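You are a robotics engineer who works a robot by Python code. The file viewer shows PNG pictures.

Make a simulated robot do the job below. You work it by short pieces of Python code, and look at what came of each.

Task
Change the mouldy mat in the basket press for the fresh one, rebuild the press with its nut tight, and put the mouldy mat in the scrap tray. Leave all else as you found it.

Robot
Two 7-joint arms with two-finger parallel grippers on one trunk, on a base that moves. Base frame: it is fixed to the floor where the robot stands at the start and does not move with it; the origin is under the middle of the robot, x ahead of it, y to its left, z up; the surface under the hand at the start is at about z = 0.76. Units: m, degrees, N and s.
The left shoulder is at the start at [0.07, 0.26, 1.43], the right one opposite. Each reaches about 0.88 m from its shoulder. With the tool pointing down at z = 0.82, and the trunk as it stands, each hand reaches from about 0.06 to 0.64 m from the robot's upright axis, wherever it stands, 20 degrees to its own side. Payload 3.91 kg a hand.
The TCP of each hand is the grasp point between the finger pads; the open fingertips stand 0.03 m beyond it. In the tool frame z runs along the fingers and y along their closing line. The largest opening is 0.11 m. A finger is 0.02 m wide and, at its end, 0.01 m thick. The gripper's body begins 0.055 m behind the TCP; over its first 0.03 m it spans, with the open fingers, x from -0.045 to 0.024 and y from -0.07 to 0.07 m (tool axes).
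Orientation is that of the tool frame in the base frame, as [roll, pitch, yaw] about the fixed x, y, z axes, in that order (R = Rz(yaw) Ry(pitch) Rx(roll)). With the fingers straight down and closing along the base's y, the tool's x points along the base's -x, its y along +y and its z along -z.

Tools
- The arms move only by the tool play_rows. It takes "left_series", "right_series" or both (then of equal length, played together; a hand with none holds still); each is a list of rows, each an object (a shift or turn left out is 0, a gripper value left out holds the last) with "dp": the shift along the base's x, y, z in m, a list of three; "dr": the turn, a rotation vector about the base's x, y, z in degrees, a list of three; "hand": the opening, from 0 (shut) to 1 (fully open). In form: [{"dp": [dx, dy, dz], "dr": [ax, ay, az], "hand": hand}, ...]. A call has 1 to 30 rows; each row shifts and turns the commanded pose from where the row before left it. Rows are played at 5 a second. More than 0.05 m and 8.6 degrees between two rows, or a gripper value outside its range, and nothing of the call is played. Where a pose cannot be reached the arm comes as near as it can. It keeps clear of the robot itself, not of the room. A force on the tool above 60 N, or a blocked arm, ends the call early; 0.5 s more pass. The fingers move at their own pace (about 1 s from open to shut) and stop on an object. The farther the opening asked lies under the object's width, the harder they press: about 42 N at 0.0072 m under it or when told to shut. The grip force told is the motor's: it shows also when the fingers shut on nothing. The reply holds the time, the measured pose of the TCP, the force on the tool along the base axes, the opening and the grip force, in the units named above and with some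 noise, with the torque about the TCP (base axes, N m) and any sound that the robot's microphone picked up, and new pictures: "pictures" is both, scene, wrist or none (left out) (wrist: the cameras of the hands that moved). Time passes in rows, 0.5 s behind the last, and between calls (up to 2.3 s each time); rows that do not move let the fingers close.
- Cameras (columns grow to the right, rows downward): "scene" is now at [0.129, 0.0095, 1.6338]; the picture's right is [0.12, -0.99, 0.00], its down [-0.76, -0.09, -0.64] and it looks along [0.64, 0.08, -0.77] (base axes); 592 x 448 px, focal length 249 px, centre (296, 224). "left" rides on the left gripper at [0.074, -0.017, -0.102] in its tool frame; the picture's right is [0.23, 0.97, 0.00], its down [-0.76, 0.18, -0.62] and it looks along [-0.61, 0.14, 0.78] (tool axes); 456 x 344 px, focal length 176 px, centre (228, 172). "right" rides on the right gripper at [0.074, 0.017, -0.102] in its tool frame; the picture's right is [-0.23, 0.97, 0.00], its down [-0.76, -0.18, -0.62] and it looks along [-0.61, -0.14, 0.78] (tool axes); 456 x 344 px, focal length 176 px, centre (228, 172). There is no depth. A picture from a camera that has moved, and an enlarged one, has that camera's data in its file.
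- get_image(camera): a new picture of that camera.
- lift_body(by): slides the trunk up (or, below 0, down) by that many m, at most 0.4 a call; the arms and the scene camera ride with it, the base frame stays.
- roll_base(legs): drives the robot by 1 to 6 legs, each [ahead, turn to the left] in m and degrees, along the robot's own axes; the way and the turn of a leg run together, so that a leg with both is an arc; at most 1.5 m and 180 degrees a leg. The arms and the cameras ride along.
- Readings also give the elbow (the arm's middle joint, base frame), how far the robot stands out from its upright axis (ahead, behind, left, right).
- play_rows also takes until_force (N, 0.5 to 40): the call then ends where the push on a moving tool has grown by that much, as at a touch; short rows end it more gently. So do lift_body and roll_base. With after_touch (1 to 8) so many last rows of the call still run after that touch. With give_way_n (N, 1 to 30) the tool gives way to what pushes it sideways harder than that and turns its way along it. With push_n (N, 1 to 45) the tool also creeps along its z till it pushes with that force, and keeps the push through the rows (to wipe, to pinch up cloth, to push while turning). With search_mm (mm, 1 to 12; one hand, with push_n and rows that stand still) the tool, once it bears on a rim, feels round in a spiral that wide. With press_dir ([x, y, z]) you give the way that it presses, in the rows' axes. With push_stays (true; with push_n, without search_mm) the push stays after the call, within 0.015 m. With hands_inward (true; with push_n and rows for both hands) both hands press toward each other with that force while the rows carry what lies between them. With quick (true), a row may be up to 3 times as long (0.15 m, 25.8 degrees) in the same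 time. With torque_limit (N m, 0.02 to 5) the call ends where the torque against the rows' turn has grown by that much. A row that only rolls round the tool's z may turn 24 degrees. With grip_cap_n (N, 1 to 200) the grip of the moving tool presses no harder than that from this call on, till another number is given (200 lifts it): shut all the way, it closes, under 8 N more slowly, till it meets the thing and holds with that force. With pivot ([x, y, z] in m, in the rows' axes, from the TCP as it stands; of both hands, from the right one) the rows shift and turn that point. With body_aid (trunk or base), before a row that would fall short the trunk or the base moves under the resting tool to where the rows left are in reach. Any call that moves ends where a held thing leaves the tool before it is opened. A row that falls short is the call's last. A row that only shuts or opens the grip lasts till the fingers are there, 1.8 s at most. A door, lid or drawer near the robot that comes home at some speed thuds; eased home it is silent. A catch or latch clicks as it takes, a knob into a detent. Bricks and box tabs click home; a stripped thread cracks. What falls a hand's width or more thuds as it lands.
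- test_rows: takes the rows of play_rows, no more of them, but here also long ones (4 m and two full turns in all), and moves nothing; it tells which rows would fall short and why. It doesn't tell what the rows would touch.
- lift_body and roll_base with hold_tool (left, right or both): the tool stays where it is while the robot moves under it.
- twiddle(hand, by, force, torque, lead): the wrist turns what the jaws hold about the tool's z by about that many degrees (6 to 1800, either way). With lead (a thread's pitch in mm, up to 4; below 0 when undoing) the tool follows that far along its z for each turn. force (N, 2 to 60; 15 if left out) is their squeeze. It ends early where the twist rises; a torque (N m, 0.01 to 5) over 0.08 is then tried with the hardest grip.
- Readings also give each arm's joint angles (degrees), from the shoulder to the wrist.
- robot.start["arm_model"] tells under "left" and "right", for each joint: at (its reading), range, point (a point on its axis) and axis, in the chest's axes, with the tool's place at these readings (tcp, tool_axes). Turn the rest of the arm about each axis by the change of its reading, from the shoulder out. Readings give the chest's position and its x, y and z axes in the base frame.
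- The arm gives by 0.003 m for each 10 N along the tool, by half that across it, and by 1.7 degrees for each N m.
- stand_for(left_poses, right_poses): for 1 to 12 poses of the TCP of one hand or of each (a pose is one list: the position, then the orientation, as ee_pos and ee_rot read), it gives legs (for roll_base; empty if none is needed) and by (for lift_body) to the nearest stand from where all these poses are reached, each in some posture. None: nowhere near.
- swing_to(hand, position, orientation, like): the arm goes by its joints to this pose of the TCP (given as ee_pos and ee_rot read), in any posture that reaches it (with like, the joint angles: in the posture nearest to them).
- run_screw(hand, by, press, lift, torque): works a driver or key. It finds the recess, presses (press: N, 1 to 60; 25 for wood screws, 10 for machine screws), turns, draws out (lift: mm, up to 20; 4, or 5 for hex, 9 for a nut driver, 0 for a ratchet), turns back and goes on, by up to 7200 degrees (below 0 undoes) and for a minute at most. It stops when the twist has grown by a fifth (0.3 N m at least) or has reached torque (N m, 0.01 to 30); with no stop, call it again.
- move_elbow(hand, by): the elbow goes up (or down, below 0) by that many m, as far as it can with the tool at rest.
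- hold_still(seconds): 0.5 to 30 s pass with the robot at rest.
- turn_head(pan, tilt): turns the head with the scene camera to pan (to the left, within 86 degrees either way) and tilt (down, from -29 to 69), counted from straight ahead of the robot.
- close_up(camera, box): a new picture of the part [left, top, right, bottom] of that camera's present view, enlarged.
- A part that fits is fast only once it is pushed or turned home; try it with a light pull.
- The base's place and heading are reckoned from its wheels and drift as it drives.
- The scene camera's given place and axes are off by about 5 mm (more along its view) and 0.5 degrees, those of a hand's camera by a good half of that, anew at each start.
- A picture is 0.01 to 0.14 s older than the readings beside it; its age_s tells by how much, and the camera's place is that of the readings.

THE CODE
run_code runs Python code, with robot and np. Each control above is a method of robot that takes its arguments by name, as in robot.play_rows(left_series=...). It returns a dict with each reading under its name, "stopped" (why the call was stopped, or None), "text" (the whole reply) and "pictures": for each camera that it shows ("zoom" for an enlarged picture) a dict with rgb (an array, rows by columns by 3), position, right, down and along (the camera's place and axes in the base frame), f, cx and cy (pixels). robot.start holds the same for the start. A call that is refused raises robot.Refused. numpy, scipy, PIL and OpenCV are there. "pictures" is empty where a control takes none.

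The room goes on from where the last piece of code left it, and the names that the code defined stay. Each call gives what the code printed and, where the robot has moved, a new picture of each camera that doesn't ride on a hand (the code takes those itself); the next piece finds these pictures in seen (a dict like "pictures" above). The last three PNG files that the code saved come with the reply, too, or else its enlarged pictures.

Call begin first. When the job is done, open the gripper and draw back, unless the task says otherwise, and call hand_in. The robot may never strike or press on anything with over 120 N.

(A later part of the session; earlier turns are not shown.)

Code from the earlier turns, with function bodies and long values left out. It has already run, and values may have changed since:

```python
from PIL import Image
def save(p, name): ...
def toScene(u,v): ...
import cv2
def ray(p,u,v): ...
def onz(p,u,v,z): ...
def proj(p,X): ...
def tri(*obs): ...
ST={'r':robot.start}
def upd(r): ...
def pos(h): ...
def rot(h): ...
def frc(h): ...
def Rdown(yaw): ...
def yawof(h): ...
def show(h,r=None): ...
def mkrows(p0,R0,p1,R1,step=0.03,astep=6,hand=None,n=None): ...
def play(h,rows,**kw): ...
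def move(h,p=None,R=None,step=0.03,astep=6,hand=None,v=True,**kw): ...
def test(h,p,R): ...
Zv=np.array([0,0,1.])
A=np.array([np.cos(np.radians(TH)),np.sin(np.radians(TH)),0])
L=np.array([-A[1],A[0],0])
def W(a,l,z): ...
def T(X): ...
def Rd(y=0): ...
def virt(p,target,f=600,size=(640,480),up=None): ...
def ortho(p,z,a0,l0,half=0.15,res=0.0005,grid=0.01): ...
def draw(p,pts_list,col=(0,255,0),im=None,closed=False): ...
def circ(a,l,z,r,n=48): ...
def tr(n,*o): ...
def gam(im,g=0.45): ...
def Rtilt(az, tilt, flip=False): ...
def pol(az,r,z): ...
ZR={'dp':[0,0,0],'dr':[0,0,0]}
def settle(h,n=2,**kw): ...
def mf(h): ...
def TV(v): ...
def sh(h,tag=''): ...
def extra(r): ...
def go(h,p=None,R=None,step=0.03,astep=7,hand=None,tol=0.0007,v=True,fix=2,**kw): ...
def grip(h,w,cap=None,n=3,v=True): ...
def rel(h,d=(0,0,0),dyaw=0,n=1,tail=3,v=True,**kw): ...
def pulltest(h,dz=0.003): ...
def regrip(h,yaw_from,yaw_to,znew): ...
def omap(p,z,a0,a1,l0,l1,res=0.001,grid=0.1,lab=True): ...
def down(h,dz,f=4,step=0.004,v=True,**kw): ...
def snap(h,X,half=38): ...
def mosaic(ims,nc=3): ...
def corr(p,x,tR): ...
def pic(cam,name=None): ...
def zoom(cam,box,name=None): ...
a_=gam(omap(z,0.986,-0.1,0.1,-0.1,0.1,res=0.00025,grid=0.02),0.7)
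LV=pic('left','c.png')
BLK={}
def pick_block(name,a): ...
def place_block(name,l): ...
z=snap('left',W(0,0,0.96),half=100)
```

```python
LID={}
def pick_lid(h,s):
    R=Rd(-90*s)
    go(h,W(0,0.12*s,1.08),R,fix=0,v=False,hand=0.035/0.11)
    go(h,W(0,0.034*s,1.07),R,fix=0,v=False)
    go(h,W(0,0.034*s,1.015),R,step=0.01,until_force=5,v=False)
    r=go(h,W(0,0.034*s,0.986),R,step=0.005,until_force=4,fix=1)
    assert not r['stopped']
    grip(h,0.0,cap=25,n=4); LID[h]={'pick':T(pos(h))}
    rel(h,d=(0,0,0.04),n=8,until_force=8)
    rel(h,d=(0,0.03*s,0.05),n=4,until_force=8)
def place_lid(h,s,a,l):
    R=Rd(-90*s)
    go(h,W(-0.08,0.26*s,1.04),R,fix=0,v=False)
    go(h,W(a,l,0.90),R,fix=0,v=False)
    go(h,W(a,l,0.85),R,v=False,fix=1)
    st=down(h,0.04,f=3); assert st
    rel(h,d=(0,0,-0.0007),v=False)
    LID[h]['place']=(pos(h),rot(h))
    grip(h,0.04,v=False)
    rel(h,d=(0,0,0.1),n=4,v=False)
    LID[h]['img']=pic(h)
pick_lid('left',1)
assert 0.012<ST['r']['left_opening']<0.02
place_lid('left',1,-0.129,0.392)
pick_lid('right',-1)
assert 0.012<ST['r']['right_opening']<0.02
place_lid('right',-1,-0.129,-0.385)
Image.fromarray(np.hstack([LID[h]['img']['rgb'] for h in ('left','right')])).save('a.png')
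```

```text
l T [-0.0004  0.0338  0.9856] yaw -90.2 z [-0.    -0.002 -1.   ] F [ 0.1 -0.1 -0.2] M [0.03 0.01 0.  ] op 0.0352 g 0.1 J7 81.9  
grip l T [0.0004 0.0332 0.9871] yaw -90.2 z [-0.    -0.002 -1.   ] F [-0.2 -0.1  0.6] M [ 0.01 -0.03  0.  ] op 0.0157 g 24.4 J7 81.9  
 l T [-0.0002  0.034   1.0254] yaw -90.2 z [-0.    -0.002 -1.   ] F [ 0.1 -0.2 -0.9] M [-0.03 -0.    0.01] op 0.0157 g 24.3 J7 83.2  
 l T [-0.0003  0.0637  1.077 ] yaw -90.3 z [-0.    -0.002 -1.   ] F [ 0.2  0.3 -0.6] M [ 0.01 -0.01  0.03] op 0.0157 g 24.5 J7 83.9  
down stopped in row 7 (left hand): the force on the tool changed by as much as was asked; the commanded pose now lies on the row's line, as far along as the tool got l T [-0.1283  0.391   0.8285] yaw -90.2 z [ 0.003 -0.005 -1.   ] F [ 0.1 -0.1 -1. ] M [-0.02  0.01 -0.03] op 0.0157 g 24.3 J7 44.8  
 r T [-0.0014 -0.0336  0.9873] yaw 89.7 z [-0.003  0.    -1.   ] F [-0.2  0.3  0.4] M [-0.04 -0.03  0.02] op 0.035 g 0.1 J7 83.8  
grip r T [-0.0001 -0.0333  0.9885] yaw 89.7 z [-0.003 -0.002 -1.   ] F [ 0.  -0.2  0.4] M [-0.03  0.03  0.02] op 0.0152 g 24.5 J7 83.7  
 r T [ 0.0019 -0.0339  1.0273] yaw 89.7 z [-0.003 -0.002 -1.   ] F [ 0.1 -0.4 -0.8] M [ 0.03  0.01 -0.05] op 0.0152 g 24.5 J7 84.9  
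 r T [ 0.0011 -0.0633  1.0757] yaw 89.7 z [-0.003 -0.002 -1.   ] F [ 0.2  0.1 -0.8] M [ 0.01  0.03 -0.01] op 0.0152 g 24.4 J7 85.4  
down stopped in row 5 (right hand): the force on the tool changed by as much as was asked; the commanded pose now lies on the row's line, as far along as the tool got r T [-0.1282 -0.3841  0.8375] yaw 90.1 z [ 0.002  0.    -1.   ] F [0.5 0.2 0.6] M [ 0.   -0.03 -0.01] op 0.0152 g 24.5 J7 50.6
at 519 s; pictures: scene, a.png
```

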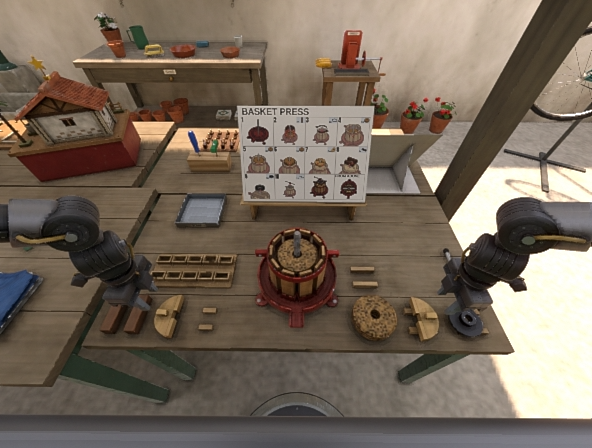

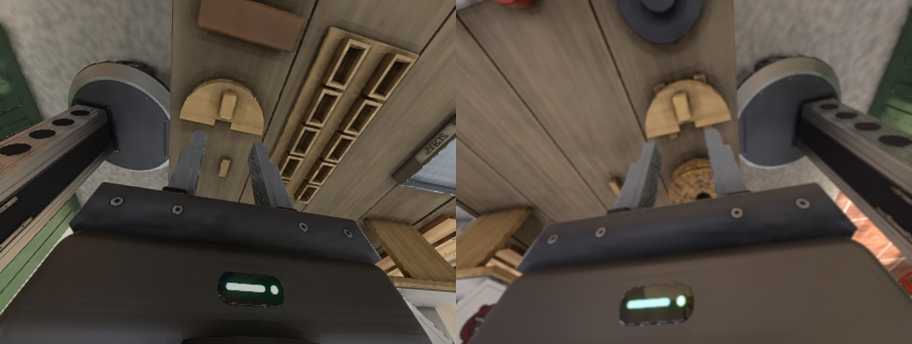

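```python
go('right',W(-0.03,-0.2,1.05),Rd(90),fix=0,v=False)
go('right',W(0,-0.04,1.08),Rd(90),fix=0,hand=0.1/0.11)
z=snap('right',W(0,-0.02,0.945),half=110); TOPV3=z
go('right',W(0,-0.10,1.02),Rd(90),fix=1)
z2=snap('right',W(0,-0.09,0.94),half=60)
Image.fromarray(gam(omap(z,0.948,-0.12,0.12,-0.12,0.12,res=0.00025,grid=0.02),0.8)).save('a.png')
Image.fromarray(gam(omap(z2,0.944,-0.04,0.04,-0.13,-0.05,res=0.00015,grid=0.01),0.8)).save('b.png')
```

```text
OFF 0.005 r T [-0.0312 -0.2003  1.0547] yaw 90.2 z [ 0.  0. -1.] F [0.1 0.1 0.3] M [0.01 0.02 0.01] op 0.0403 g 0.0 J7 81.0  
 r T [ 0.0021 -0.0419  1.0786] yaw 89.9 z [-0.002 -0.005 -1.   ] F [ 0.4  0.1 -0.3] M [0.02 0.   0.04] op 0.1 g 0.1 J7 85.3  
 r T [ 0.0007 -0.0972  1.0195] yaw 89.9 z [-0.    -0.003 -1.   ] F [-0.1  0.1  0. ] M [0.03 0.01 0.  ] op 0.1 g 0.0 J7 81.9
at 526 s; pictures: scene, a.png, b.png
```

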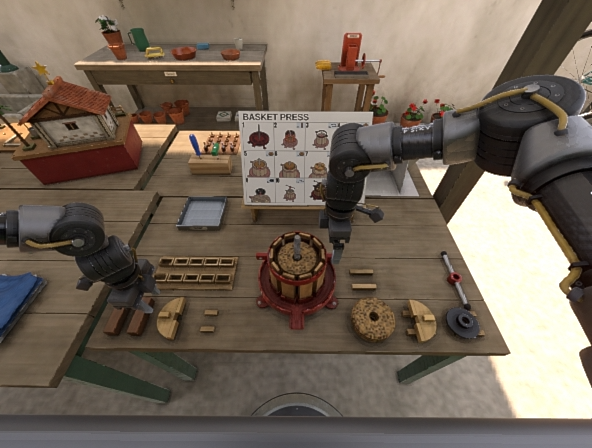

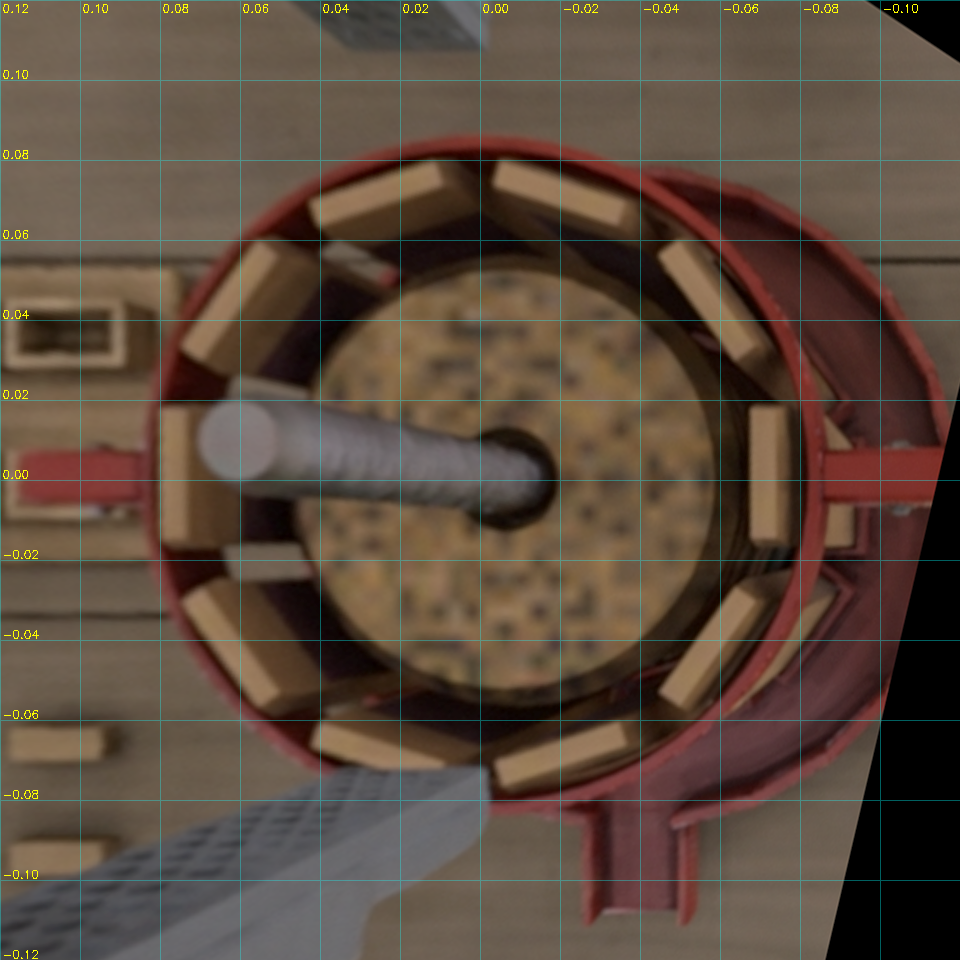

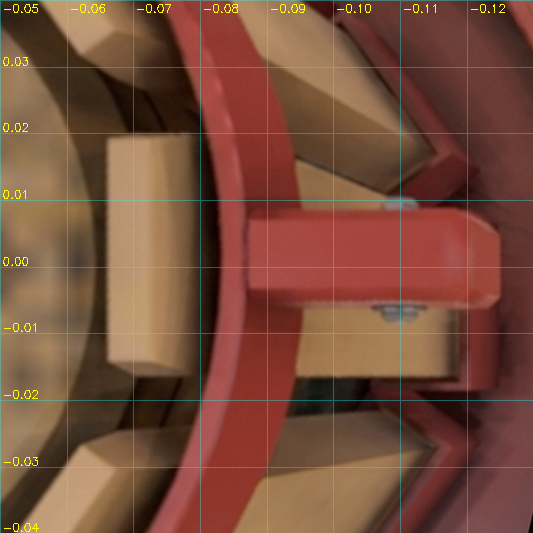

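```python
h='right'
go(h,W(0.0015,-0.100,0.99),Rd(90),hand=0.04/0.11,v=False)
r=go(h,W(0.0015,-0.100,0.956),Rd(90),step=0.005,until_force=4,fix=1)
grip(h,0.0,cap=200,n=4); HOOP={'pick':T(pos(h))}
HOOP['img0']=snap(h,W(0,-0.03,0.944),half=110)
rel(h,d=(0,0,0.008),n=4,until_force=12)
rel(h,d=(0,0,0.008),n=4,until_force=12)
go('left',W(-0.15,0.22,1.0),Rd(-70),fix=0,v=False,hand=1)
zs=zoom('scene',[247,212,347,287],'a.png')
```

```text
r T [ 0.0005 -0.0992  0.9554] yaw 90.0 z [-0.002  0.005 -1.   ] F [-0.  -0.2 -0. ] M [ 0.01  0.01 -0.01] op 0.0399 g 0.1 J7 78.2  
grip r T [ 0.0006 -0.0991  0.9553] yaw 90.0 z [-0.002  0.005 -1.   ] F [-0.1  0.1  0.2] M [-0.01  0.03  0.03] op 0.0136 g 42.2 J7 78.1  
 r T [ 0.0022 -0.0992  0.9614] yaw 90.0 z [-0.003 -0.007 -1.   ] F [ 0.5 -0.4 -4.1] M [-0.39 -0.01 -0.02] op 0.0136 g 42.0 J7 78.8  
 r T [ 0.0001 -0.099   0.9715] yaw 90.1 z [-0.005  0.003 -1.   ] F [-0.2  0.1 -4. ] M [-0.39  0.03  0.04] op 0.0136 g 42.3 J7 79.0
at 540 s; pictures: scene, a.png
```

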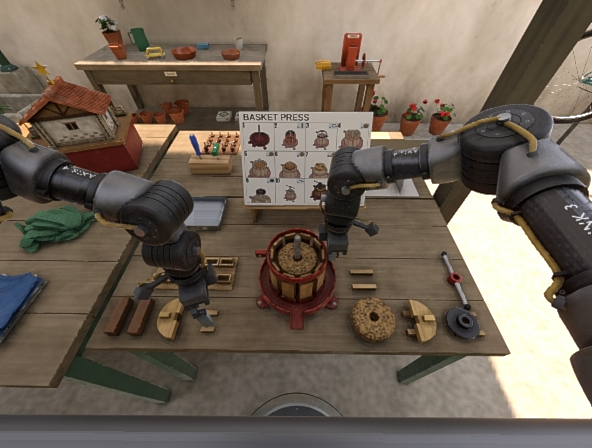

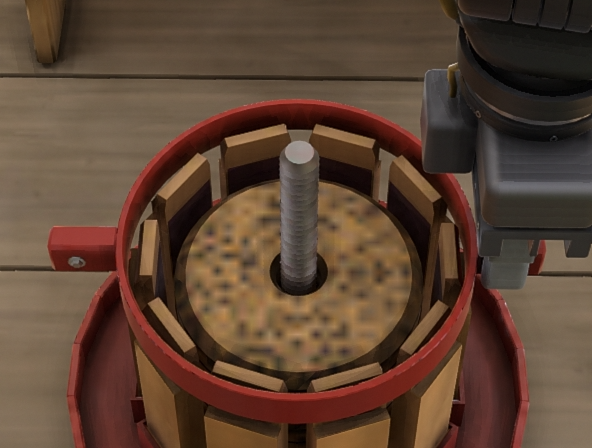

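```python
h='right'
r=rel(h,d=(0,0,0.02),n=5,until_force=8); assert not r['stopped']
r=rel(h,d=(0,0,0.09),n=10,v=True)
HOOP['img1']=snap(h,W(0,-0.03,0.944+0.126),half=110)
go(h,W(-0.01,-0.32,1.07),Rd(50),step=0.02,astep=4,fix=0,v=False)
go(h,W(0.03,-0.40,0.90),Rd(0),step=0.02,astep=4,fix=0,v=False)
go(h,W(0.03,-0.40,0.82),Rd(0),step=0.015,fix=1)
HOOP['img2']=snap(h,pos(h)+0.07*A-0.012*Zv,half=110)
st=down(h,0.04,f=5)
Image.fromarray(mosaic([HOOP[k]['rgb'] for k in ('img0','img1','img2')])).save('a.png')
```

```text
r T [ 0.0009 -0.0992  0.9909] yaw 90.1 z [-0.005  0.003 -1.   ] F [-0.3  0.1 -4.1] M [-0.4  -0.05  0.04] op 0.0136 g 42.1 J7 79.8  
 r T [ 0.0003 -0.1001  1.081 ] yaw 90.1 z [-0.005  0.003 -1.   ] F [-0.3 -0.2 -4.1] M [-0.41 -0.01  0.04] op 0.0136 g 41.7 J7 82.7  
OFF 0.004 r T [ 0.027  -0.3991  0.9026] yaw -0.2 z [-0.003 -0.002 -1.   ] F [-0.1 -0.3 -4.7] M [-0.04  0.41 -0.05] op 0.0136 g 41.8 J7 126.3  
 r T [ 0.0285 -0.4004  0.8202] yaw -0.2 z [-0.002  0.003 -1.   ] F [-0.2  0.5 -3.9] M [ 0.03  0.38 -0.02] op 0.0136 g 41.8 J7 120.3  
down stopped in row 9 (right hand): the force on the tool changed by as much as was asked; the commanded pose now lies on the row's line, as far along as the tool got r T [ 0.0305 -0.4005  0.7943] yaw 0.0 z [ 0.007  0.002 -1.   ] F [-0.   0.4 -2.8] M [0.01 0.08 0.03] op 0.0136 g 41.5 J7 118.0
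at 557 s; pictures: scene, a.png
```

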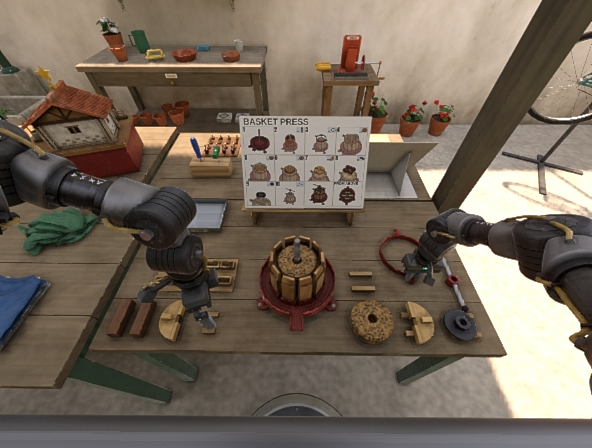

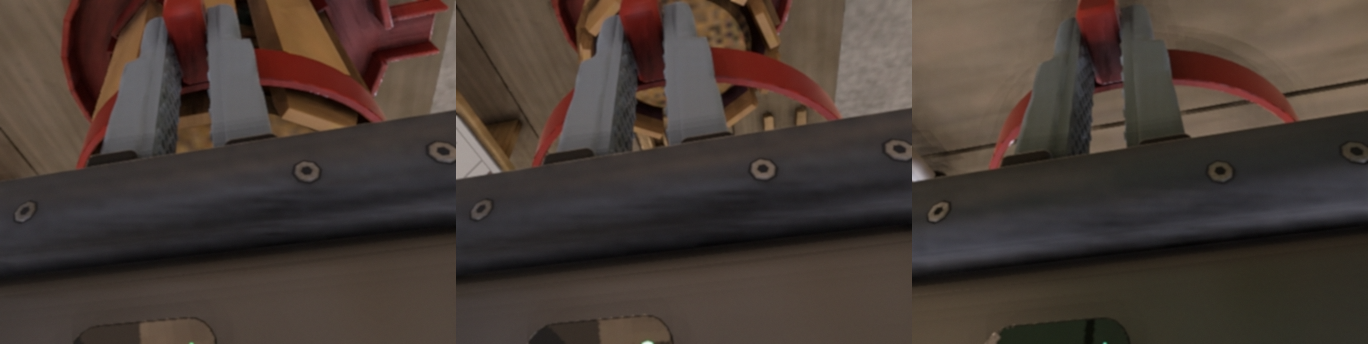

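```python
rel(h,d=(0,0,-0.0015)); 
if mf(h)[2]<-1: rel(h,d=(0,0,-0.001))
HOOP['place']=(pos(h),rot(h))
grip(h,0.04); rel(h,d=(0,0,0.12),n=5,v=False)
go('right',W(-0.13,-0.23,0.95),Rd(45),fix=0,v=False)
go('right',W(-0.20,-0.13,0.93),Rd(90),fix=0,v=True,hand=0.05/0.11)
zs=zoom('scene',[320,270,420,345],'a.png')
Rl=Rtilt(100,45)
test('left',W(-0.22,0.03,0.93),Rl)
```

```text
r T [ 0.0306 -0.4008  0.7939] yaw 0.0 z [ 0.009 -0.    -1.   ] F [-0.5  0.   0.3] M [-0.2   0.    0.06] op 0.0136 g 41.3 J7 117.9  
grip r T [ 0.0313 -0.4011  0.7939] yaw 0.0 z [ 0.009  0.    -1.   ] F [-0.1 -0.  -0.2] M [ 0.   -0.05 -0.01] op 0.0398 g 0.0 J7 117.8  
 r T [-0.2002 -0.1282  0.9311] yaw 89.5 z [-0.    -0.002 -1.   ] F [-0.2  0.2  0.1] M [-0.01  0.    0.02] op 0.0495 g 0.0 J7 112.3  
every row is in reach
at 566 s; pictures: scene, a.png
```

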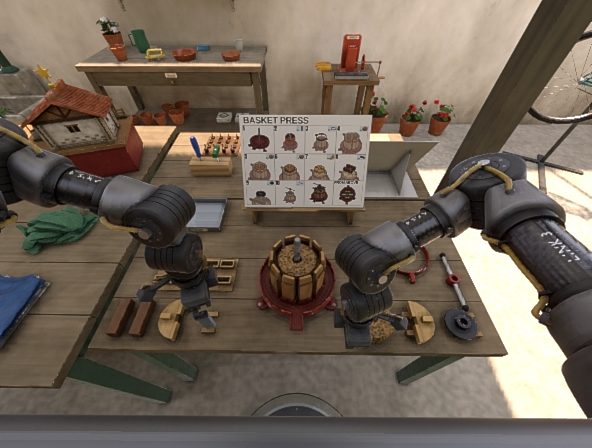

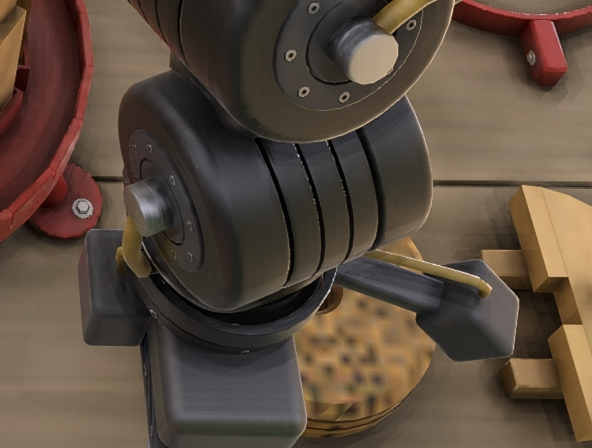

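```python
go('left',W(-0.21,0.07,1.0),Rtilt(90,55),fix=0)
go('right',W(-0.20,-0.13,0.95),Rd(90),fix=0,v=False)
F1=snap('left',pos('right')+0.02*Zv,half=60); F1['p']=pos('right'); F1['R']=rot('right')
go('right',W(-0.20,-0.13,0.95),Rd(0),fix=0,v=True)
F2=snap('left',pos('right')+0.02*Zv,half=60); F2['p']=pos('right'); F2['R']=rot('right')
def pmap(p,O,e1,e2,r1,r2,res=0.00025,grid=0.01):
    n1=int((r1[1]-r1[0])/res); n2=int((r2[1]-r2[0])/res); ii,jj=np.mgrid[0:n2,0:n1]
    X=O+(r1[0]+jj*res)[...,None]*e1+(r2[1]-ii*res)[...,None]*e2
    uv=proj(p,X).astype(np.float32); im=cv2.remap(p['rgb'],uv[...,0],uv[...,1],cv2.INTER_CUBIC); im=gam(im,0.7); ov=im.copy()
    for s in np.arange(np.ceil(r1[0]/grid-1e-6),np.floor(r1[1]/grid+1e-6)+1)*grid:
        x=int(round((s-r1[0])/res)); cv2.line(ov,(x,0),(x,n2),(0,255,255),1)
        for I in (im,ov): cv2.putText(I,'%d'%round(s*1000),(x+2,12),0,0.38,(255,255,0),1)
    for s in np.arange(np.ceil(r2[0]/grid-1e-6),np.floor(r2[1]/grid+1e-6)+1)*grid:
        y=int(round((r2[1]-s)/res)); cv2.line(ov,(0,y),(n1,y),(0,255,255),1)
        for I in (im,ov): cv2.putText(I,'%d'%round(s*1000),(2,y-2),0,0.38,(255,255,0),1)
    return cv2.addWeighted(im,0.75,ov,0.25,0)
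M1=F1['R'].as_matrix(); M2=F2['R'].as_matrix()
i1=pmap(F1,F1['p']-0.01*M1[:,0],M1[:,1],-M1[:,2],(-0.08,0.08),(-0.045,0.13))
i2=pmap(F2,F2['p']+0.03*M2[:,1],M2[:,0],-M2[:,2],(-0.08,0.08),(-0.045,0.13))
Image.fromarray(np.hstack([i1,i2])).save('a.png')
```

```text
l T [-0.2117  0.0691  1.0015] yaw -89.8 z [ 0.003 -0.819 -0.574] F [ 0.2 -0.1  0.3] M [0.   0.   0.02] op 0.1099 g 0.0 J7 54.8  
 r T [-0.1984 -0.1298  0.948 ] yaw 31.4 z [-0.001  0.005 -1.   ] F [-0.1  1.5 -0.2] M [-0.   -0.01 -0.01] op 0.0495 g 0.0 J7 172.4  right hand out of reach, approached as far as the arm can: row 9 (row 9: joint 5, 7 at its end (1 is at the shoulder); short by 0.002 m and 4.0 degrees)
at 572 s; pictures: scene, a.png
```

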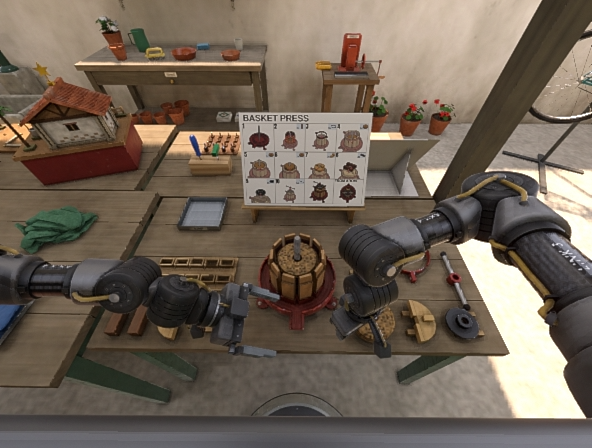

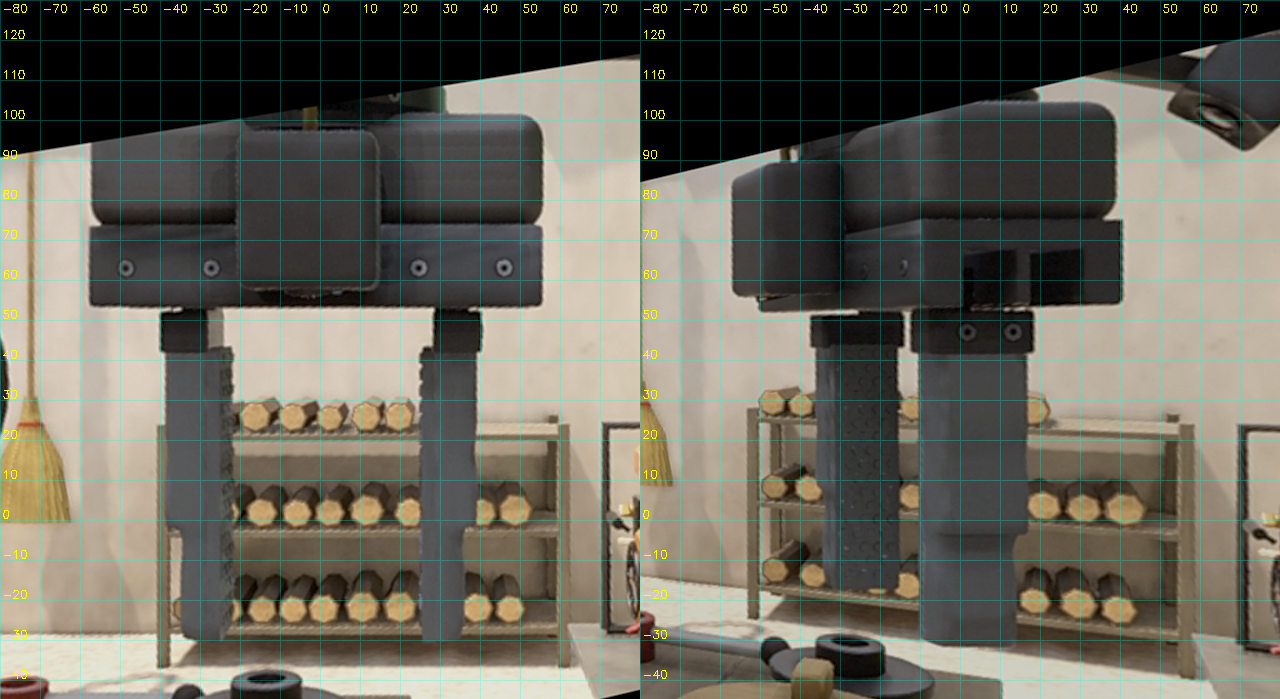

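```python
go('right',W(-0.15,-0.25,1.0),Rd(90),fix=0); print(ST['r']['right_joint angles'])
go('left',pol(126,0.23,1.0),Rtilt(126,40),fix=0)
go('left',pol(126,0.19,0.89),Rtilt(126,35),fix=0)
Q1=snap('left',pol(126,0.085,0.835),half=70)
go('left',pol(126,0.17,0.96),Rtilt(126,10),fix=0)
Q2=snap('left',pol(126,0.085,0.835),half=70)
Q1v=virt(Q1,pol(126,0.085,0.835),f=900,size=(700,600)); Q2v=virt(Q2,pol(126,0.085,0.835),f=900,size=(700,600))
Image.fromarray(gam(np.hstack([Q1v['rgb'],Q2v['rgb']]),0.7)).save('a.png')
```

```text
r T [-0.1496 -0.25    1.0003] yaw 90.3 z [ 0.002 -0.002 -1.   ] F [ 0.2 -0.1  0.2] M [0.02 0.04 0.02] op 0.0495 g 0.1 J7 92.9  
[96.7, 36.2, -119.0, 132.8, -67.6, -12.7, 92.9]
 l T [-0.132   0.1851  0.9982] yaw -54.2 z [ 0.378 -0.518 -0.767] F [-0.1  0.3 -0.4] M [-0.01 -0.01  0.04] op 0.1099 g 0.0 J7 85.7  
 l T [-0.1118  0.1532  0.8895] yaw -54.1 z [ 0.335 -0.462 -0.821] F [ 0.4 -0.2 -0.4] M [0. 0. 0.] op 0.1099 g 0.1 J7 77.8  
 l T [-0.1005  0.1393  0.9603] yaw -54.1 z [ 0.1   -0.142 -0.985] F [-0.1 -0.  -0.2] M [-0.02 -0.04  0.01] op 0.1099 g 0.1 J7 124.0
at 580 s; pictures: scene, a.png
```

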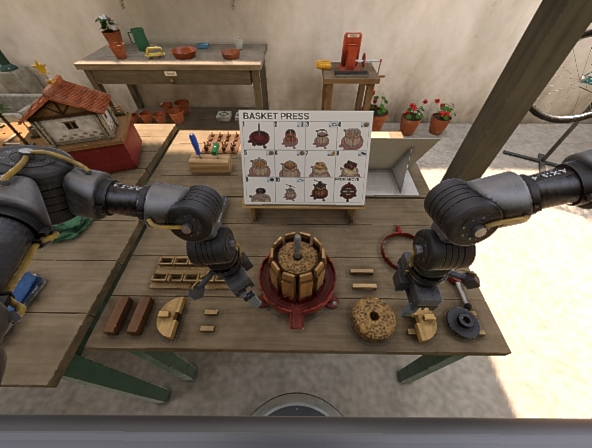

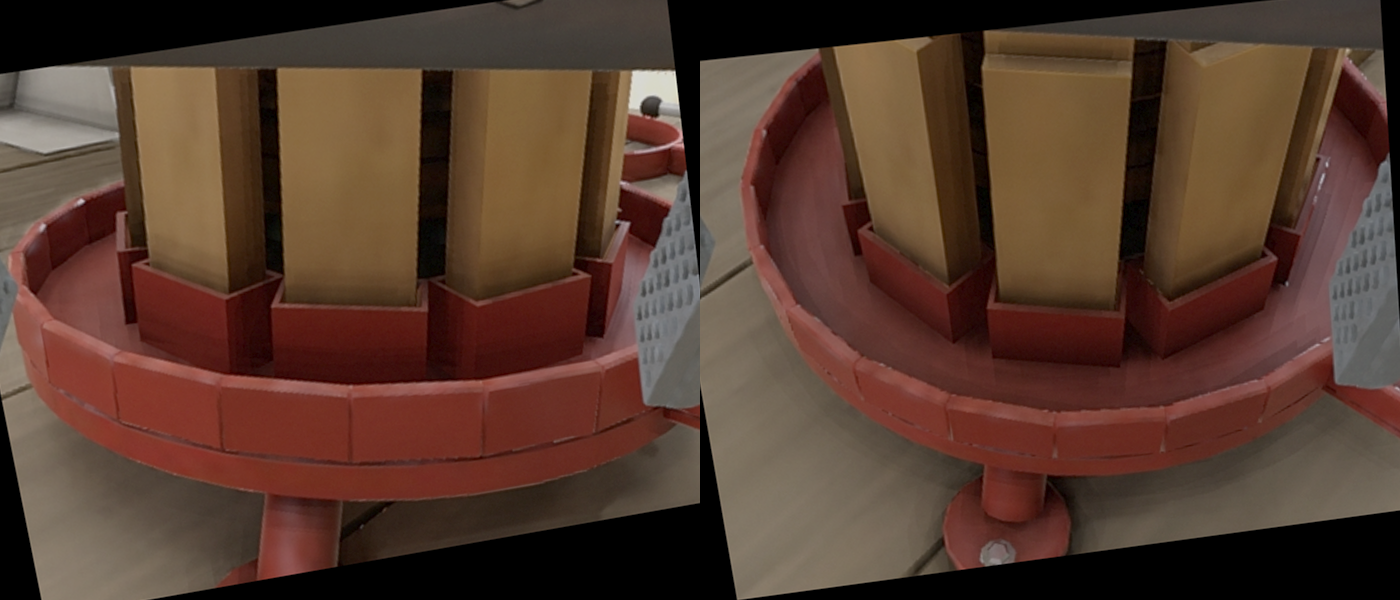

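```python
def trp(n,*o):
    X,e=tri(*o); t=T(X); print(n,'r %.4f az %.1f z %.4f'%(np.hypot(*t[:2]),np.degrees(np.arctan2(t[1],t[0])),t[2]),e); return t
c1=trp('sock TL',(Q1v,272,305),(Q2v,288,303)); c2=trp('sock TR',(Q1v,428,308),(Q2v,425,311)); print(np.linalg.norm(c1-c2), np.hypot(*((c1+c2)/2)[:2]))
trp('sock2 corner top',(Q1v,226,295),(Q2v,248,287)); trp('sock2 corner bottom',(Q1v,229,371),(Q2v,253,342))
trp('rim top',(Q1v,351,386),(Q2v,356,413))
def oncyl(p,u,v,r):
    o,d=ray(p,u,v); o=T(o); d=TV(d); a=d[0]**2+d[1]**2; b=2*(o[0]*d[0]+o[1]*d[1]); c=o[0]**2+o[1]**2-r*r
    s=(-b-np.sqrt(b*b-4*a*c))/(2*a); return o+s*d
for v in (98,159,218,280): print(v,oncyl(Q1v,434,v,0.06))
print('shoulder',oncyl(Q2v,357,72,0.0845))
def onplane(p,u,v,O,n):
    o,d=ray(p,u,v); return o+d*((O-o)@n)/(d@n)
n_=pol(126,1,0)-pol(126,0,0)
print([T(onplane(Q2v,u,v,pol(126,0.084,0),n_)) for u,v in [(282,69),(431,75),(297,303),(416,308)]])
Image.fromarray(cv2.resize(gam(Q1v['rgb'][60:320,380:500],0.4),None,fx=3,fy=3)).save('a.png')
```

```text
sock TL r 0.0895 az 113.0 z 0.8338 [0.0011, 0.0011]
sock TR r 0.0890 az 140.5 z 0.8339 [0.001, 0.001]
0.0424310282512592 0.08669520199282953
sock2 corner top r 0.0891 az 103.8 z 0.8343 [0.0012, 0.0012]
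sock2 corner bottom r 0.0941 az 105.6 z 0.8135 [0.0012, 0.0012]
rim top r 0.1218 az 128.0 z 0.8284 [0.0011, 0.0011]
98 [-0.0502  0.0329  0.8848]
159 [-0.0505  0.0324  0.8674]
218 [-0.0509  0.0318  0.8496]
280 [-0.0513  0.0311  0.8298]
shoulder [-0.051   0.0674  0.9187]
[array([-0.036 ,  0.0777,  0.918 ]), array([-0.0649,  0.0567,  0.9188]), array([-0.0357,  0.0779,  0.8304]), array([-0.0659,  0.0559,  0.8324])]
at 580 s; pictures: a.png
```

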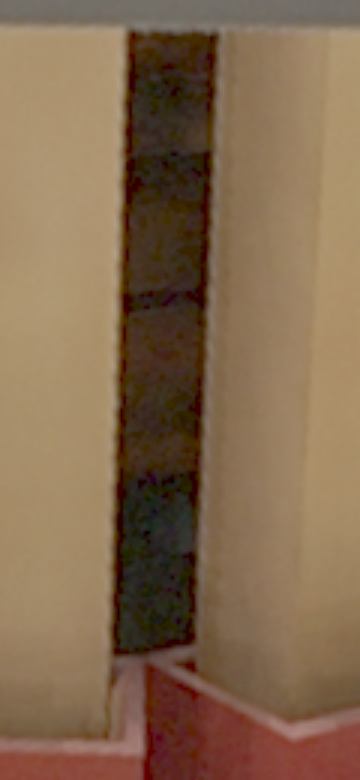

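```python
RM=0.060; WO=0.04
def dirv(az): return np.cos(np.radians(az))*A+np.sin(np.radians(az))*L
def sq(h,c,zc,phi=90,gap=0.0,tilt=8):
    az=phi if h=='left' else phi+180
    R=Rtilt(az,tilt); xc=np.sqrt(RM**2-(WO/2)**2)
    return W(c[0],c[1],zc)+dirv(az)*(xc+gap)-R.apply([-0.01,0,0.03]),R
def test2(seq):
    rows={}
    for h in ('left','right'):
        p,R=pos(h),rot(h); rows[h]=[]
        for s in seq:
            p1,R1=sq(h,*s); rows[h]+=mkrows(p,R,p1,R1,n=1); p,R=p1,R1
    r=robot.test_rows(left_series=rows['left'],right_series=rows['right']); print(r['text'])
go('left',W(-0.12,0.2,1.05),Rd(-90),fix=0)
test2([((0,0),1.07,90,0.02),((0,0),0.836,90,0.0),((0,0),1.07,90,0.0),((-0.129,0.272),1.0,90,0),((-0.129,0.272),0.81,90,0)])
test2([((0,0),1.07,90,0.02),((-0.129,-0.228),1.0,90,0),((-0.129,-0.228),0.80,90,0)])
test2([((0,0),1.07,90,0.02),((-0.129,-0.228),1.0,120,0),((-0.129,-0.228),0.80,120,0)])
test2([((0,0),1.07,90,0.02),((0.0,-0.227),1.07,135,0),((0.016,-0.227),0.80,135,0)])
print(ST['r']['trunk travel left (down, up)'])
```

```text
l T [-0.1211  0.1996  1.0505] yaw -89.7 z [ 0.005  0.002 -1.   ] F [-0.4 -0.1  0.1] M [-0.02  0.01 -0.03] op 0.1099 g 0.0 J7 96.8  
right hand would fall short: row 4, 5 (row 4: joint 2 at its end (1 is at the shoulder); short by 0.017 m and 0.0 degrees; no clear posture reaches the last pose from here; it does with the tool turned by [14.0, 5.0, 0.0] degrees about the base axes; with body_aid the robot looks for a place from which the rows are in reach)
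every row is in reach
left hand would fall short: row 3 (row 3: the arm would meet the robot's body; short by 0.012 m and 0.0 degrees; the last pose is in reach with the trunk moved by -0.05 m; with body_aid the robot looks for a place from which the rows are in reach)
left hand would fall short: row 3 (row 3: joint 2, 5 at its end (1 is at the shoulder); short by 0.209 m and 0.0 degrees; no clear posture reaches the last pose from here; it does with the base 0.1 m ahead and 0.0 to the left and the trunk moved by -0.15; it does with the tool turned by [-7.0, -13.0, 0.0] degrees about the base axes; with body_aid the robot looks for a place from which the rows are in reach)
[-0.847, 0.093]
at 581 s; pictures: scene
```

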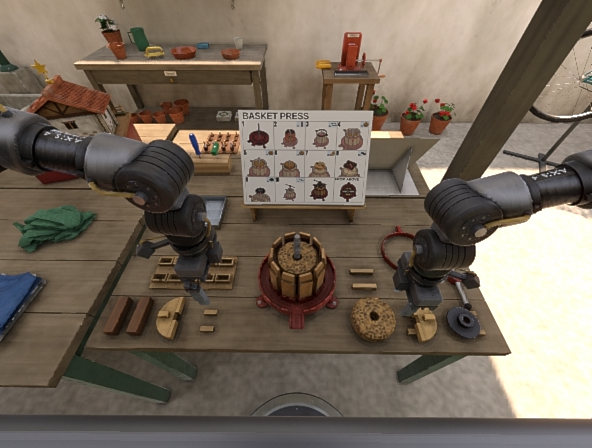

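```python
SC=(-0.138,0.183)
test2([((0,0),1.07,90,0.02),((0,0),0.836,90,0.0),((0,0),1.07,90,0.0),(SC,1.0,90,0),(SC,0.79,90,0),(SC,0.79,90,0.02),(SC,0.95,90,0.02)])
test2([((0,0),1.07,90,0.02),((-0.129,-0.228),1.0,90,0.02),((-0.129,-0.228),0.80,90,0.02),((-0.129,-0.228),0.80,90,0),((-0.14,-0.228),1.0,90,0),((-0.14,0),1.07,90,0),(SC,1.0,90,0)])
go('right',W(-0.129,-0.19,0.93),Rd(90),fix=0,hand=1)
z=snap('right',W(-0.129,-0.228,0.82),half=85)
im=draw(z,[circ(-0.129,-0.228,0.822,0.014),circ(-0.129,-0.228,0.815,0.06)])
Image.fromarray(cv2.resize(im,None,fx=2,fy=2)).save('a.png'); FZ=z
Image.fromarray(omap(z,0.815,-0.21,-0.05,-0.31,-0.15,res=0.0002,grid=0.02)).save('b.png')
```

```text
every row is in reach
every row is in reach
 r T [-0.1315 -0.1892  0.9292] yaw 90.2 z [ 0.  0. -1.] F [ 0.4  0.2 -0.4] M [ 0.02 -0.03  0.01] op 0.1098 g 0.0 J7 91.7
at 583 s; pictures: scene, a.png, b.png
```

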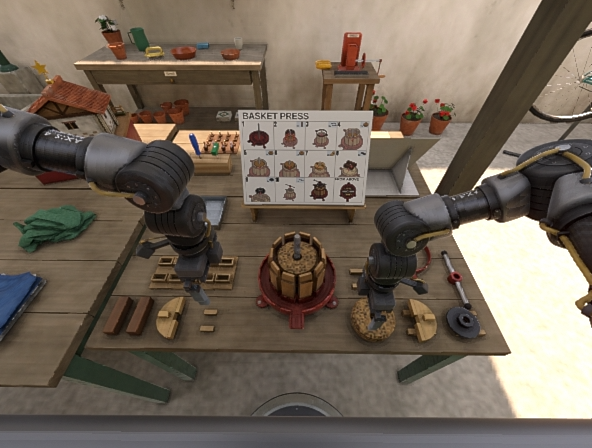

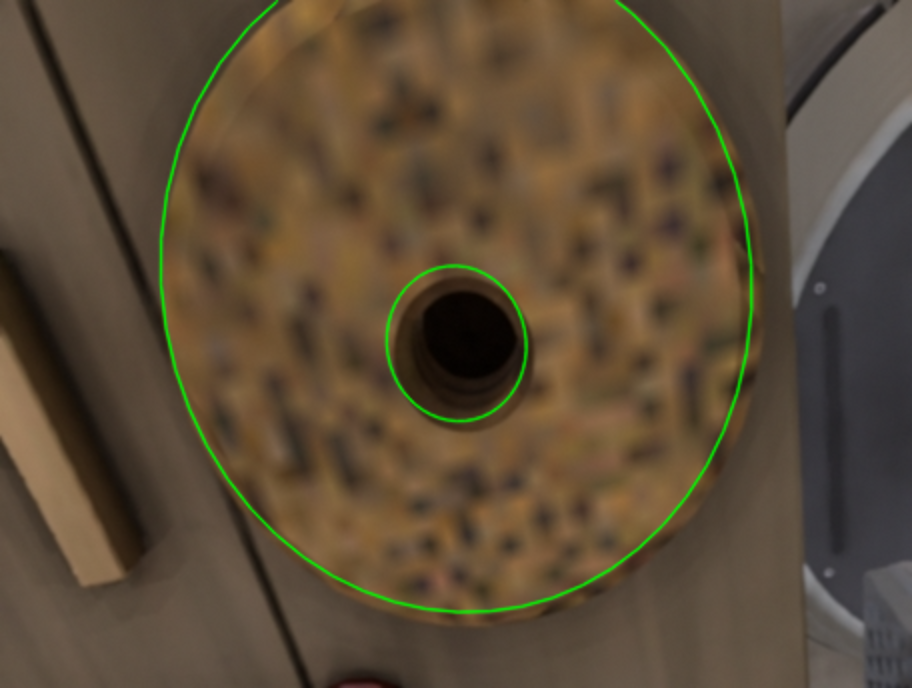

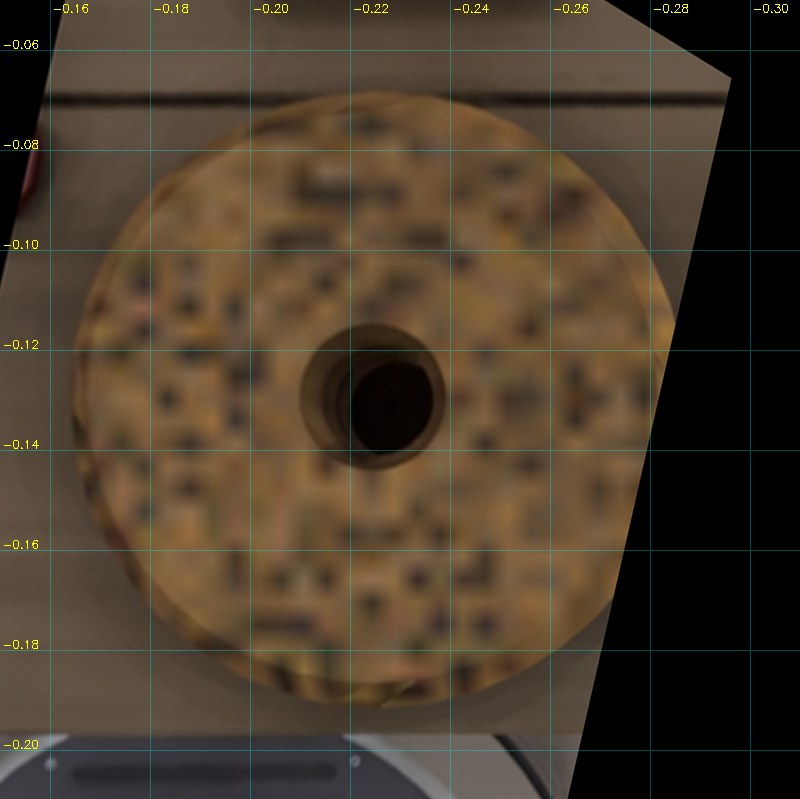

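```python
RM=0.0607
def play2(rl,rr,**kw):
    r=None
    for i in range(0,len(rl),30):
        r=upd(robot.play_rows(left_series=rl[i:i+30],right_series=rr[i:i+30],**kw))
        if r['stopped']: break
    return r
def go2(PL,PR,step=0.025,astep=6,hand=None,fix=0,v=True,tail=3,**kw):
    for k in range(fix+1):
        n=max(len(mkrows(pos('left'),rot('left'),*PL,step,astep)),len(mkrows(pos('right'),rot('right'),*PR,step,astep)))
        rl=mkrows(pos('left'),rot('left'),*PL,hand=hand,n=n)+[dict(ZR) for i in range(tail)]
        rr=mkrows(pos('right'),rot('right'),*PR,hand=hand,n=n)+[dict(ZR) for i in range(tail)]
        r=play2(rl,rr,**kw)
        e=max(np.linalg.norm(PL[0]-pos('left')),np.linalg.norm(PR[0]-pos('right')))
        if r['stopped'] or e<0.001 or e>0.012: break
    if v or e>0.005: sh('left','e%.4f'%e); sh('right')
    return r
def gosq(c,zc,gap,phi=90,tilt=8,**kw): return go2(sq('left',c,zc,phi,gap,tilt),sq('right',c,zc,phi,gap,tilt),**kw)
def corner(h): return T(pos(h)+rot(h).apply([-0.01,0,0.03]))
FC=(-0.130,-0.226)
go('right',*sq('right',FC,0.95,90,0.03),fix=0,hand=WO/0.11,v=False)
go('left',W(-0.16,0.05,1.05),Rtilt(90,8),fix=0,hand=WO/0.11,v=False)
gosq(FC,0.93,0.015)
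gosq(FC,0.84,0.012,fix=1)
gosq(FC,0.80,0.008,fix=1,step=0.01,until_force=5)
print(corner('left'),corner('right'))
Image.fromarray(np.hstack([pic('left')['rgb'],pic('right')['rgb']])).save('a.png')
```

```text
e0.0019 l T [-0.1315 -0.1405  0.9576] yaw -90.2 z [-0.002 -0.143 -0.99 ] F [ 0.2 -0.3 -0. ] M [0.05 0.02 0.  ] op 0.0398 g 0.0 J7 100.1  
 r T [-0.1289 -0.3112  0.9577] yaw 90.0 z [ 0.     0.143 -0.99 ] F [-0.  -0.2  0. ] M [ 0.01 -0.    0.01] op 0.0406 g 0.1 J7 64.3  
e0.0013 l T [-0.1307 -0.1423  0.8672] yaw -89.8 z [-0.008 -0.129 -0.992] F [ 0.2 -0.1 -0. ] M [-0.    0.02  0.02] op 0.0398 g 0.0 J7 88.6  
 r T [-0.1303 -0.3088  0.8686] yaw 89.9 z [-0.001  0.143 -0.99 ] F [-0.1  0.3 -0.3] M [ 0.03  0.02 -0.02] op 0.0406 g 0.1 J7 55.0  
e0.0020 l T [-0.1294 -0.1466  0.8282] yaw -89.8 z [ 0.004 -0.137 -0.991] F [ 0.   0.2 -0.1] M [0.03 0.01 0.02] op 0.0398 g 0.1 J7 81.8  
 r T [-0.1303 -0.3036  0.8275] yaw 90.2 z [ 0.001  0.139 -0.99 ] F [ 0.  -0.1  0.2] M [ 0.    0.   -0.02] op 0.0406 g 0.1 J7 51.7  
[-0.1293 -0.1606  0.7999] [-0.1303 -0.2895  0.7992]
at 596 s; pictures: scene, a.png
```

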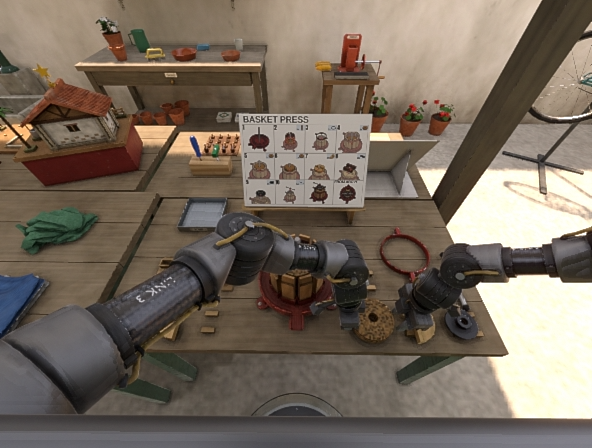

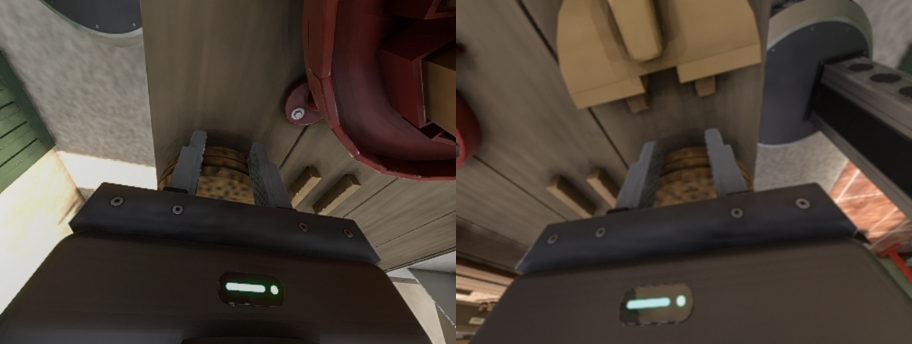

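```python
def zr(n): return [dict(ZR) for i in range(n)]
def sh2(tag=''):
    sh('left',tag); sh('right',tag); cl,cr=corner('left'),corner('right'); print('   mid',(cl+cr)/2,'span',np.linalg.norm((cl-cr)[:2]).round(4),'dz',(cl-cr)[2].round(4))
r=play2(zr(12),zr(12),push_n=15,hands_inward=True); sh2('sq')
r=upd(robot.hold_still(seconds=1)); sh2('hold')
```

```text
sq l T [-0.128  -0.1559  0.8279] yaw -90.2 z [-0.    -0.115 -0.993] F [-0.8 12.5  2.6] M [ 0.42  0.07 -0.17] op 0.0398 g 0.7 J7 80.7  
sq r T [-0.1284 -0.2953  0.8291] yaw 90.0 z [ 0.003  0.115 -0.993] F [  0.8 -12.3   1.9] M [-0.4  -0.05 -0.05] op 0.0406 g 0.3 J7 54.4  
   mid [-0.1282 -0.2256  0.7998] span 0.1126 dz -0.0012
hold l T [-0.128  -0.156   0.8279] yaw -90.2 z [-0.    -0.115 -0.993] F [-1.2 15.8  3.4] M [ 0.4   0.02 -0.15] op 0.0398 g 1.2 J7 80.7  
hold r T [-0.1284 -0.2953  0.8291] yaw 90.0 z [ 0.003  0.115 -0.993] F [  0.8 -15.1   2. ] M [-0.43 -0.05 -0.08] op 0.0406 g 1.1 J7 54.4  
   mid [-0.1282 -0.2256  0.7998] span 0.1125 dz -0.0012
at 600 s; pictures: scene
```

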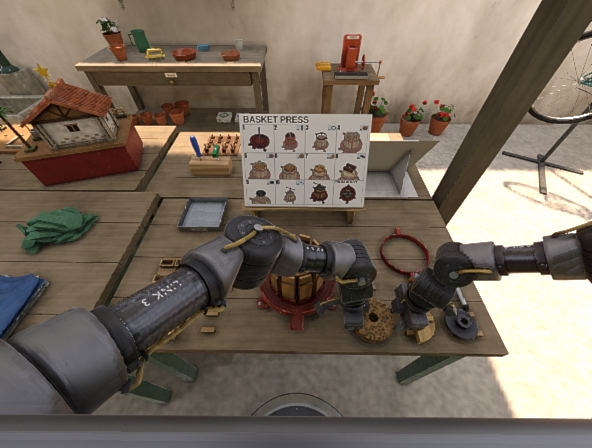

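```python
def carry(d,n=None,f=18,tail=3,v=True,step=0.012,**kw):
    dp=d[0]*A+d[1]*L+d[2]*Zv; n=n or max(1,int(np.ceil(np.linalg.norm(dp)/step)))
    rows=[{'dp':list(map(float,dp/n))} for i in range(n)]+zr(tail)
    r=play2([dict(x) for x in rows],[dict(x) for x in rows],push_n=f,hands_inward=True,**kw)
    if v or r['stopped']: sh2('carry')
    return r
i0=snap('left',W(*FC,0.81)+0.05*L,half=45)
carry((0,0,0.015),n=5)
i1=snap('left',W(*FC,0.825)+0.05*L,half=45)
upd(robot.hold_still(seconds=8)); sh2('hold')
i2=snap('left',W(*FC,0.825)+0.05*L,half=45)
Image.fromarray(gam(mosaic([i0['rgb'],i1['rgb'],i2['rgb']]),0.7)).save('a.png')
```

```text
carry l T [-0.1278 -0.1559  0.8412] yaw -90.2 z [-0.002 -0.11  -0.994] F [-1.9 18.3 -1.7] M [ 0.54  0.06 -0.2 ] op 0.0398 g 0.8 J7 82.1  
carry r T [-0.129  -0.2958  0.8422] yaw 90.0 z [ 0.003  0.108 -0.994] F [  1.8 -18.3  -1.6] M [-0.56 -0.07 -0.08] op 0.0406 g 1.0 J7 56.3  
   mid [-0.1284 -0.2259  0.813 ] span 0.1135 dz -0.001
hold l T [-0.1278 -0.1559  0.8411] yaw -90.1 z [-0.002 -0.11  -0.994] F [-1.7 18.3 -1.8] M [ 0.57  0.02 -0.18] op 0.0398 g 0.7 J7 82.1  
hold r T [-0.1289 -0.2957  0.8422] yaw 90.0 z [ 0.003  0.108 -0.994] F [  1.6 -18.3  -1.8] M [-0.55 -0.06 -0.08] op 0.0406 g 1.3 J7 56.3  
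   mid [-0.1283 -0.2259  0.8129] span 0.1134 dz -0.0011
at 609 s; pictures: scene, a.png
```

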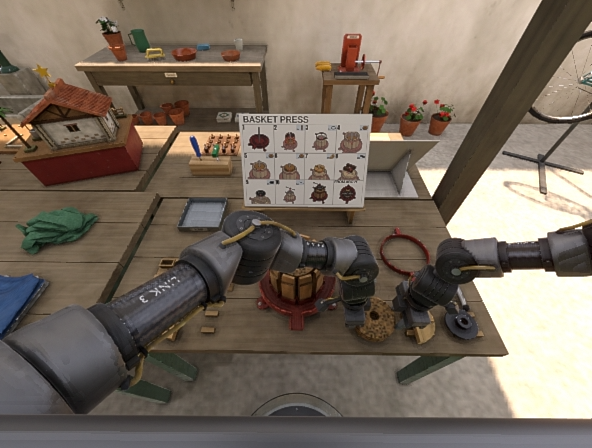

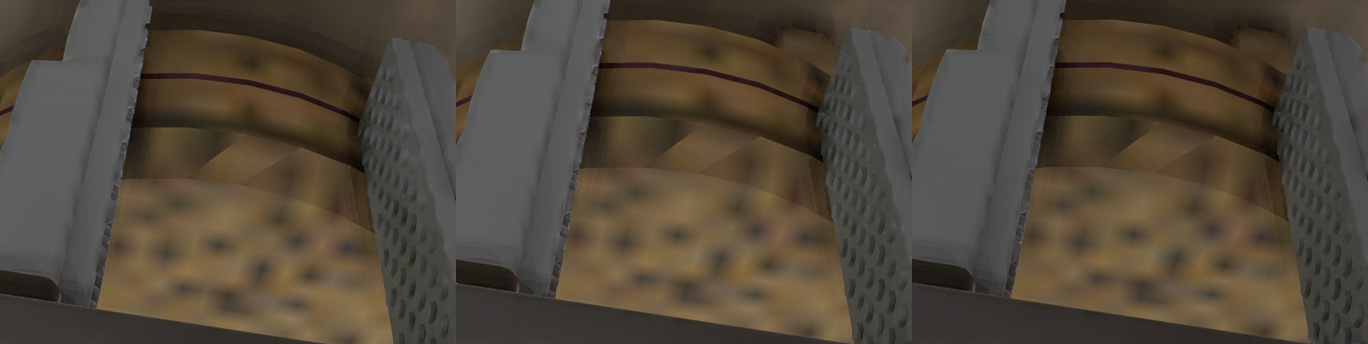

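```python
def fz2(): return mf('left')[2]+mf('right')[2]
def lower2(maxd,step=0.002,thr=0.0,f=18):
    d=0
    while d<maxd:
        carry((0,0,-step),n=1,f=f,tail=3,v=False); d+=step
        m=(corner('left')+corner('right'))/2
        print('  z %.4f Fz %.1f'%(m[2],fz2()),end=';')
        if fz2()>thr: print(); return True
    print(); return False
def part(d=0.012,phi=90):
    n=4; e=dirv(phi)*d/n
    r=play2([{'dp':list(map(float,e))} for i in range(n)]+zr(3),[{'dp':list(map(float,-e))} for i in range(n)]+zr(3)); sh2('part'); return r
def lift2(d,n=None,**kw):
    dp=d[0]*A+d[1]*L+d[2]*Zv; n=n or max(1,int(np.ceil(np.linalg.norm(dp)/0.02)))
    rows=[{'dp':list(map(float,dp/n))} for i in range(n)]+zr(2)
    return play2([dict(x) for x in rows],[dict(x) for x in rows],**kw)
carry((0,0,-0.009),n=3)
lower2(0.01)
part(0.016)
lift2((0,0,0.13)); sh2()
```

```text
carry l T [-0.1279 -0.1559  0.833 ] yaw -90.1 z [-0.002 -0.108 -0.994] F [-1.9 18.  -2.2] M [ 0.53  0.07 -0.16] op 0.0397 g 1.0 J7 80.9  
carry r T [-0.1287 -0.2955  0.834 ] yaw 90.0 z [ 0.002  0.108 -0.994] F [  2.1 -17.8  -1.7] M [-0.56 -0.04 -0.09] op 0.0406 g 0.8 J7 55.3  
   mid [-0.1283 -0.2257  0.8048] span 0.1132 dz -0.001
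  z 0.8034 Fz -3.3;  z 0.8005 Fz -2.2;  z 0.8004 Fz 5.9;
part l T [-0.1293 -0.1481  0.8285] yaw -89.8 z [ 0.002 -0.137 -0.991] F [ 0.1  0.2 -0.2] M [-0.    0.02 -0.01] op 0.04 g 0.1 J7 81.1  
part r T [-0.1299 -0.3029  0.8283] yaw 90.2 z [ 0.001  0.137 -0.991] F [-0.   0.4  0.2] M [ 0.01 -0.    0.01] op 0.0408 g 0.0 J7 51.6  
   mid [-0.1295 -0.2255  0.8001] span 0.1267 dz 0.0002
 l T [-0.1289 -0.1467  0.9586] yaw -89.8 z [ 0.002 -0.137 -0.991] F [-0.1 -0.1  0.2] M [-0.   -0.01  0.02] op 0.04 g 0.1 J7 95.2  
 r T [-0.1302 -0.3029  0.9587] yaw 90.2 z [ 0.001  0.137 -0.991] F [0.3 0.1 0.3] M [-0.02 -0.02  0.01] op 0.0408 g 0.1 J7 66.0  
   mid [-0.1295 -0.2248  0.9303] span 0.1282 dz -0.0001
at 618 s; pictures: scene
```

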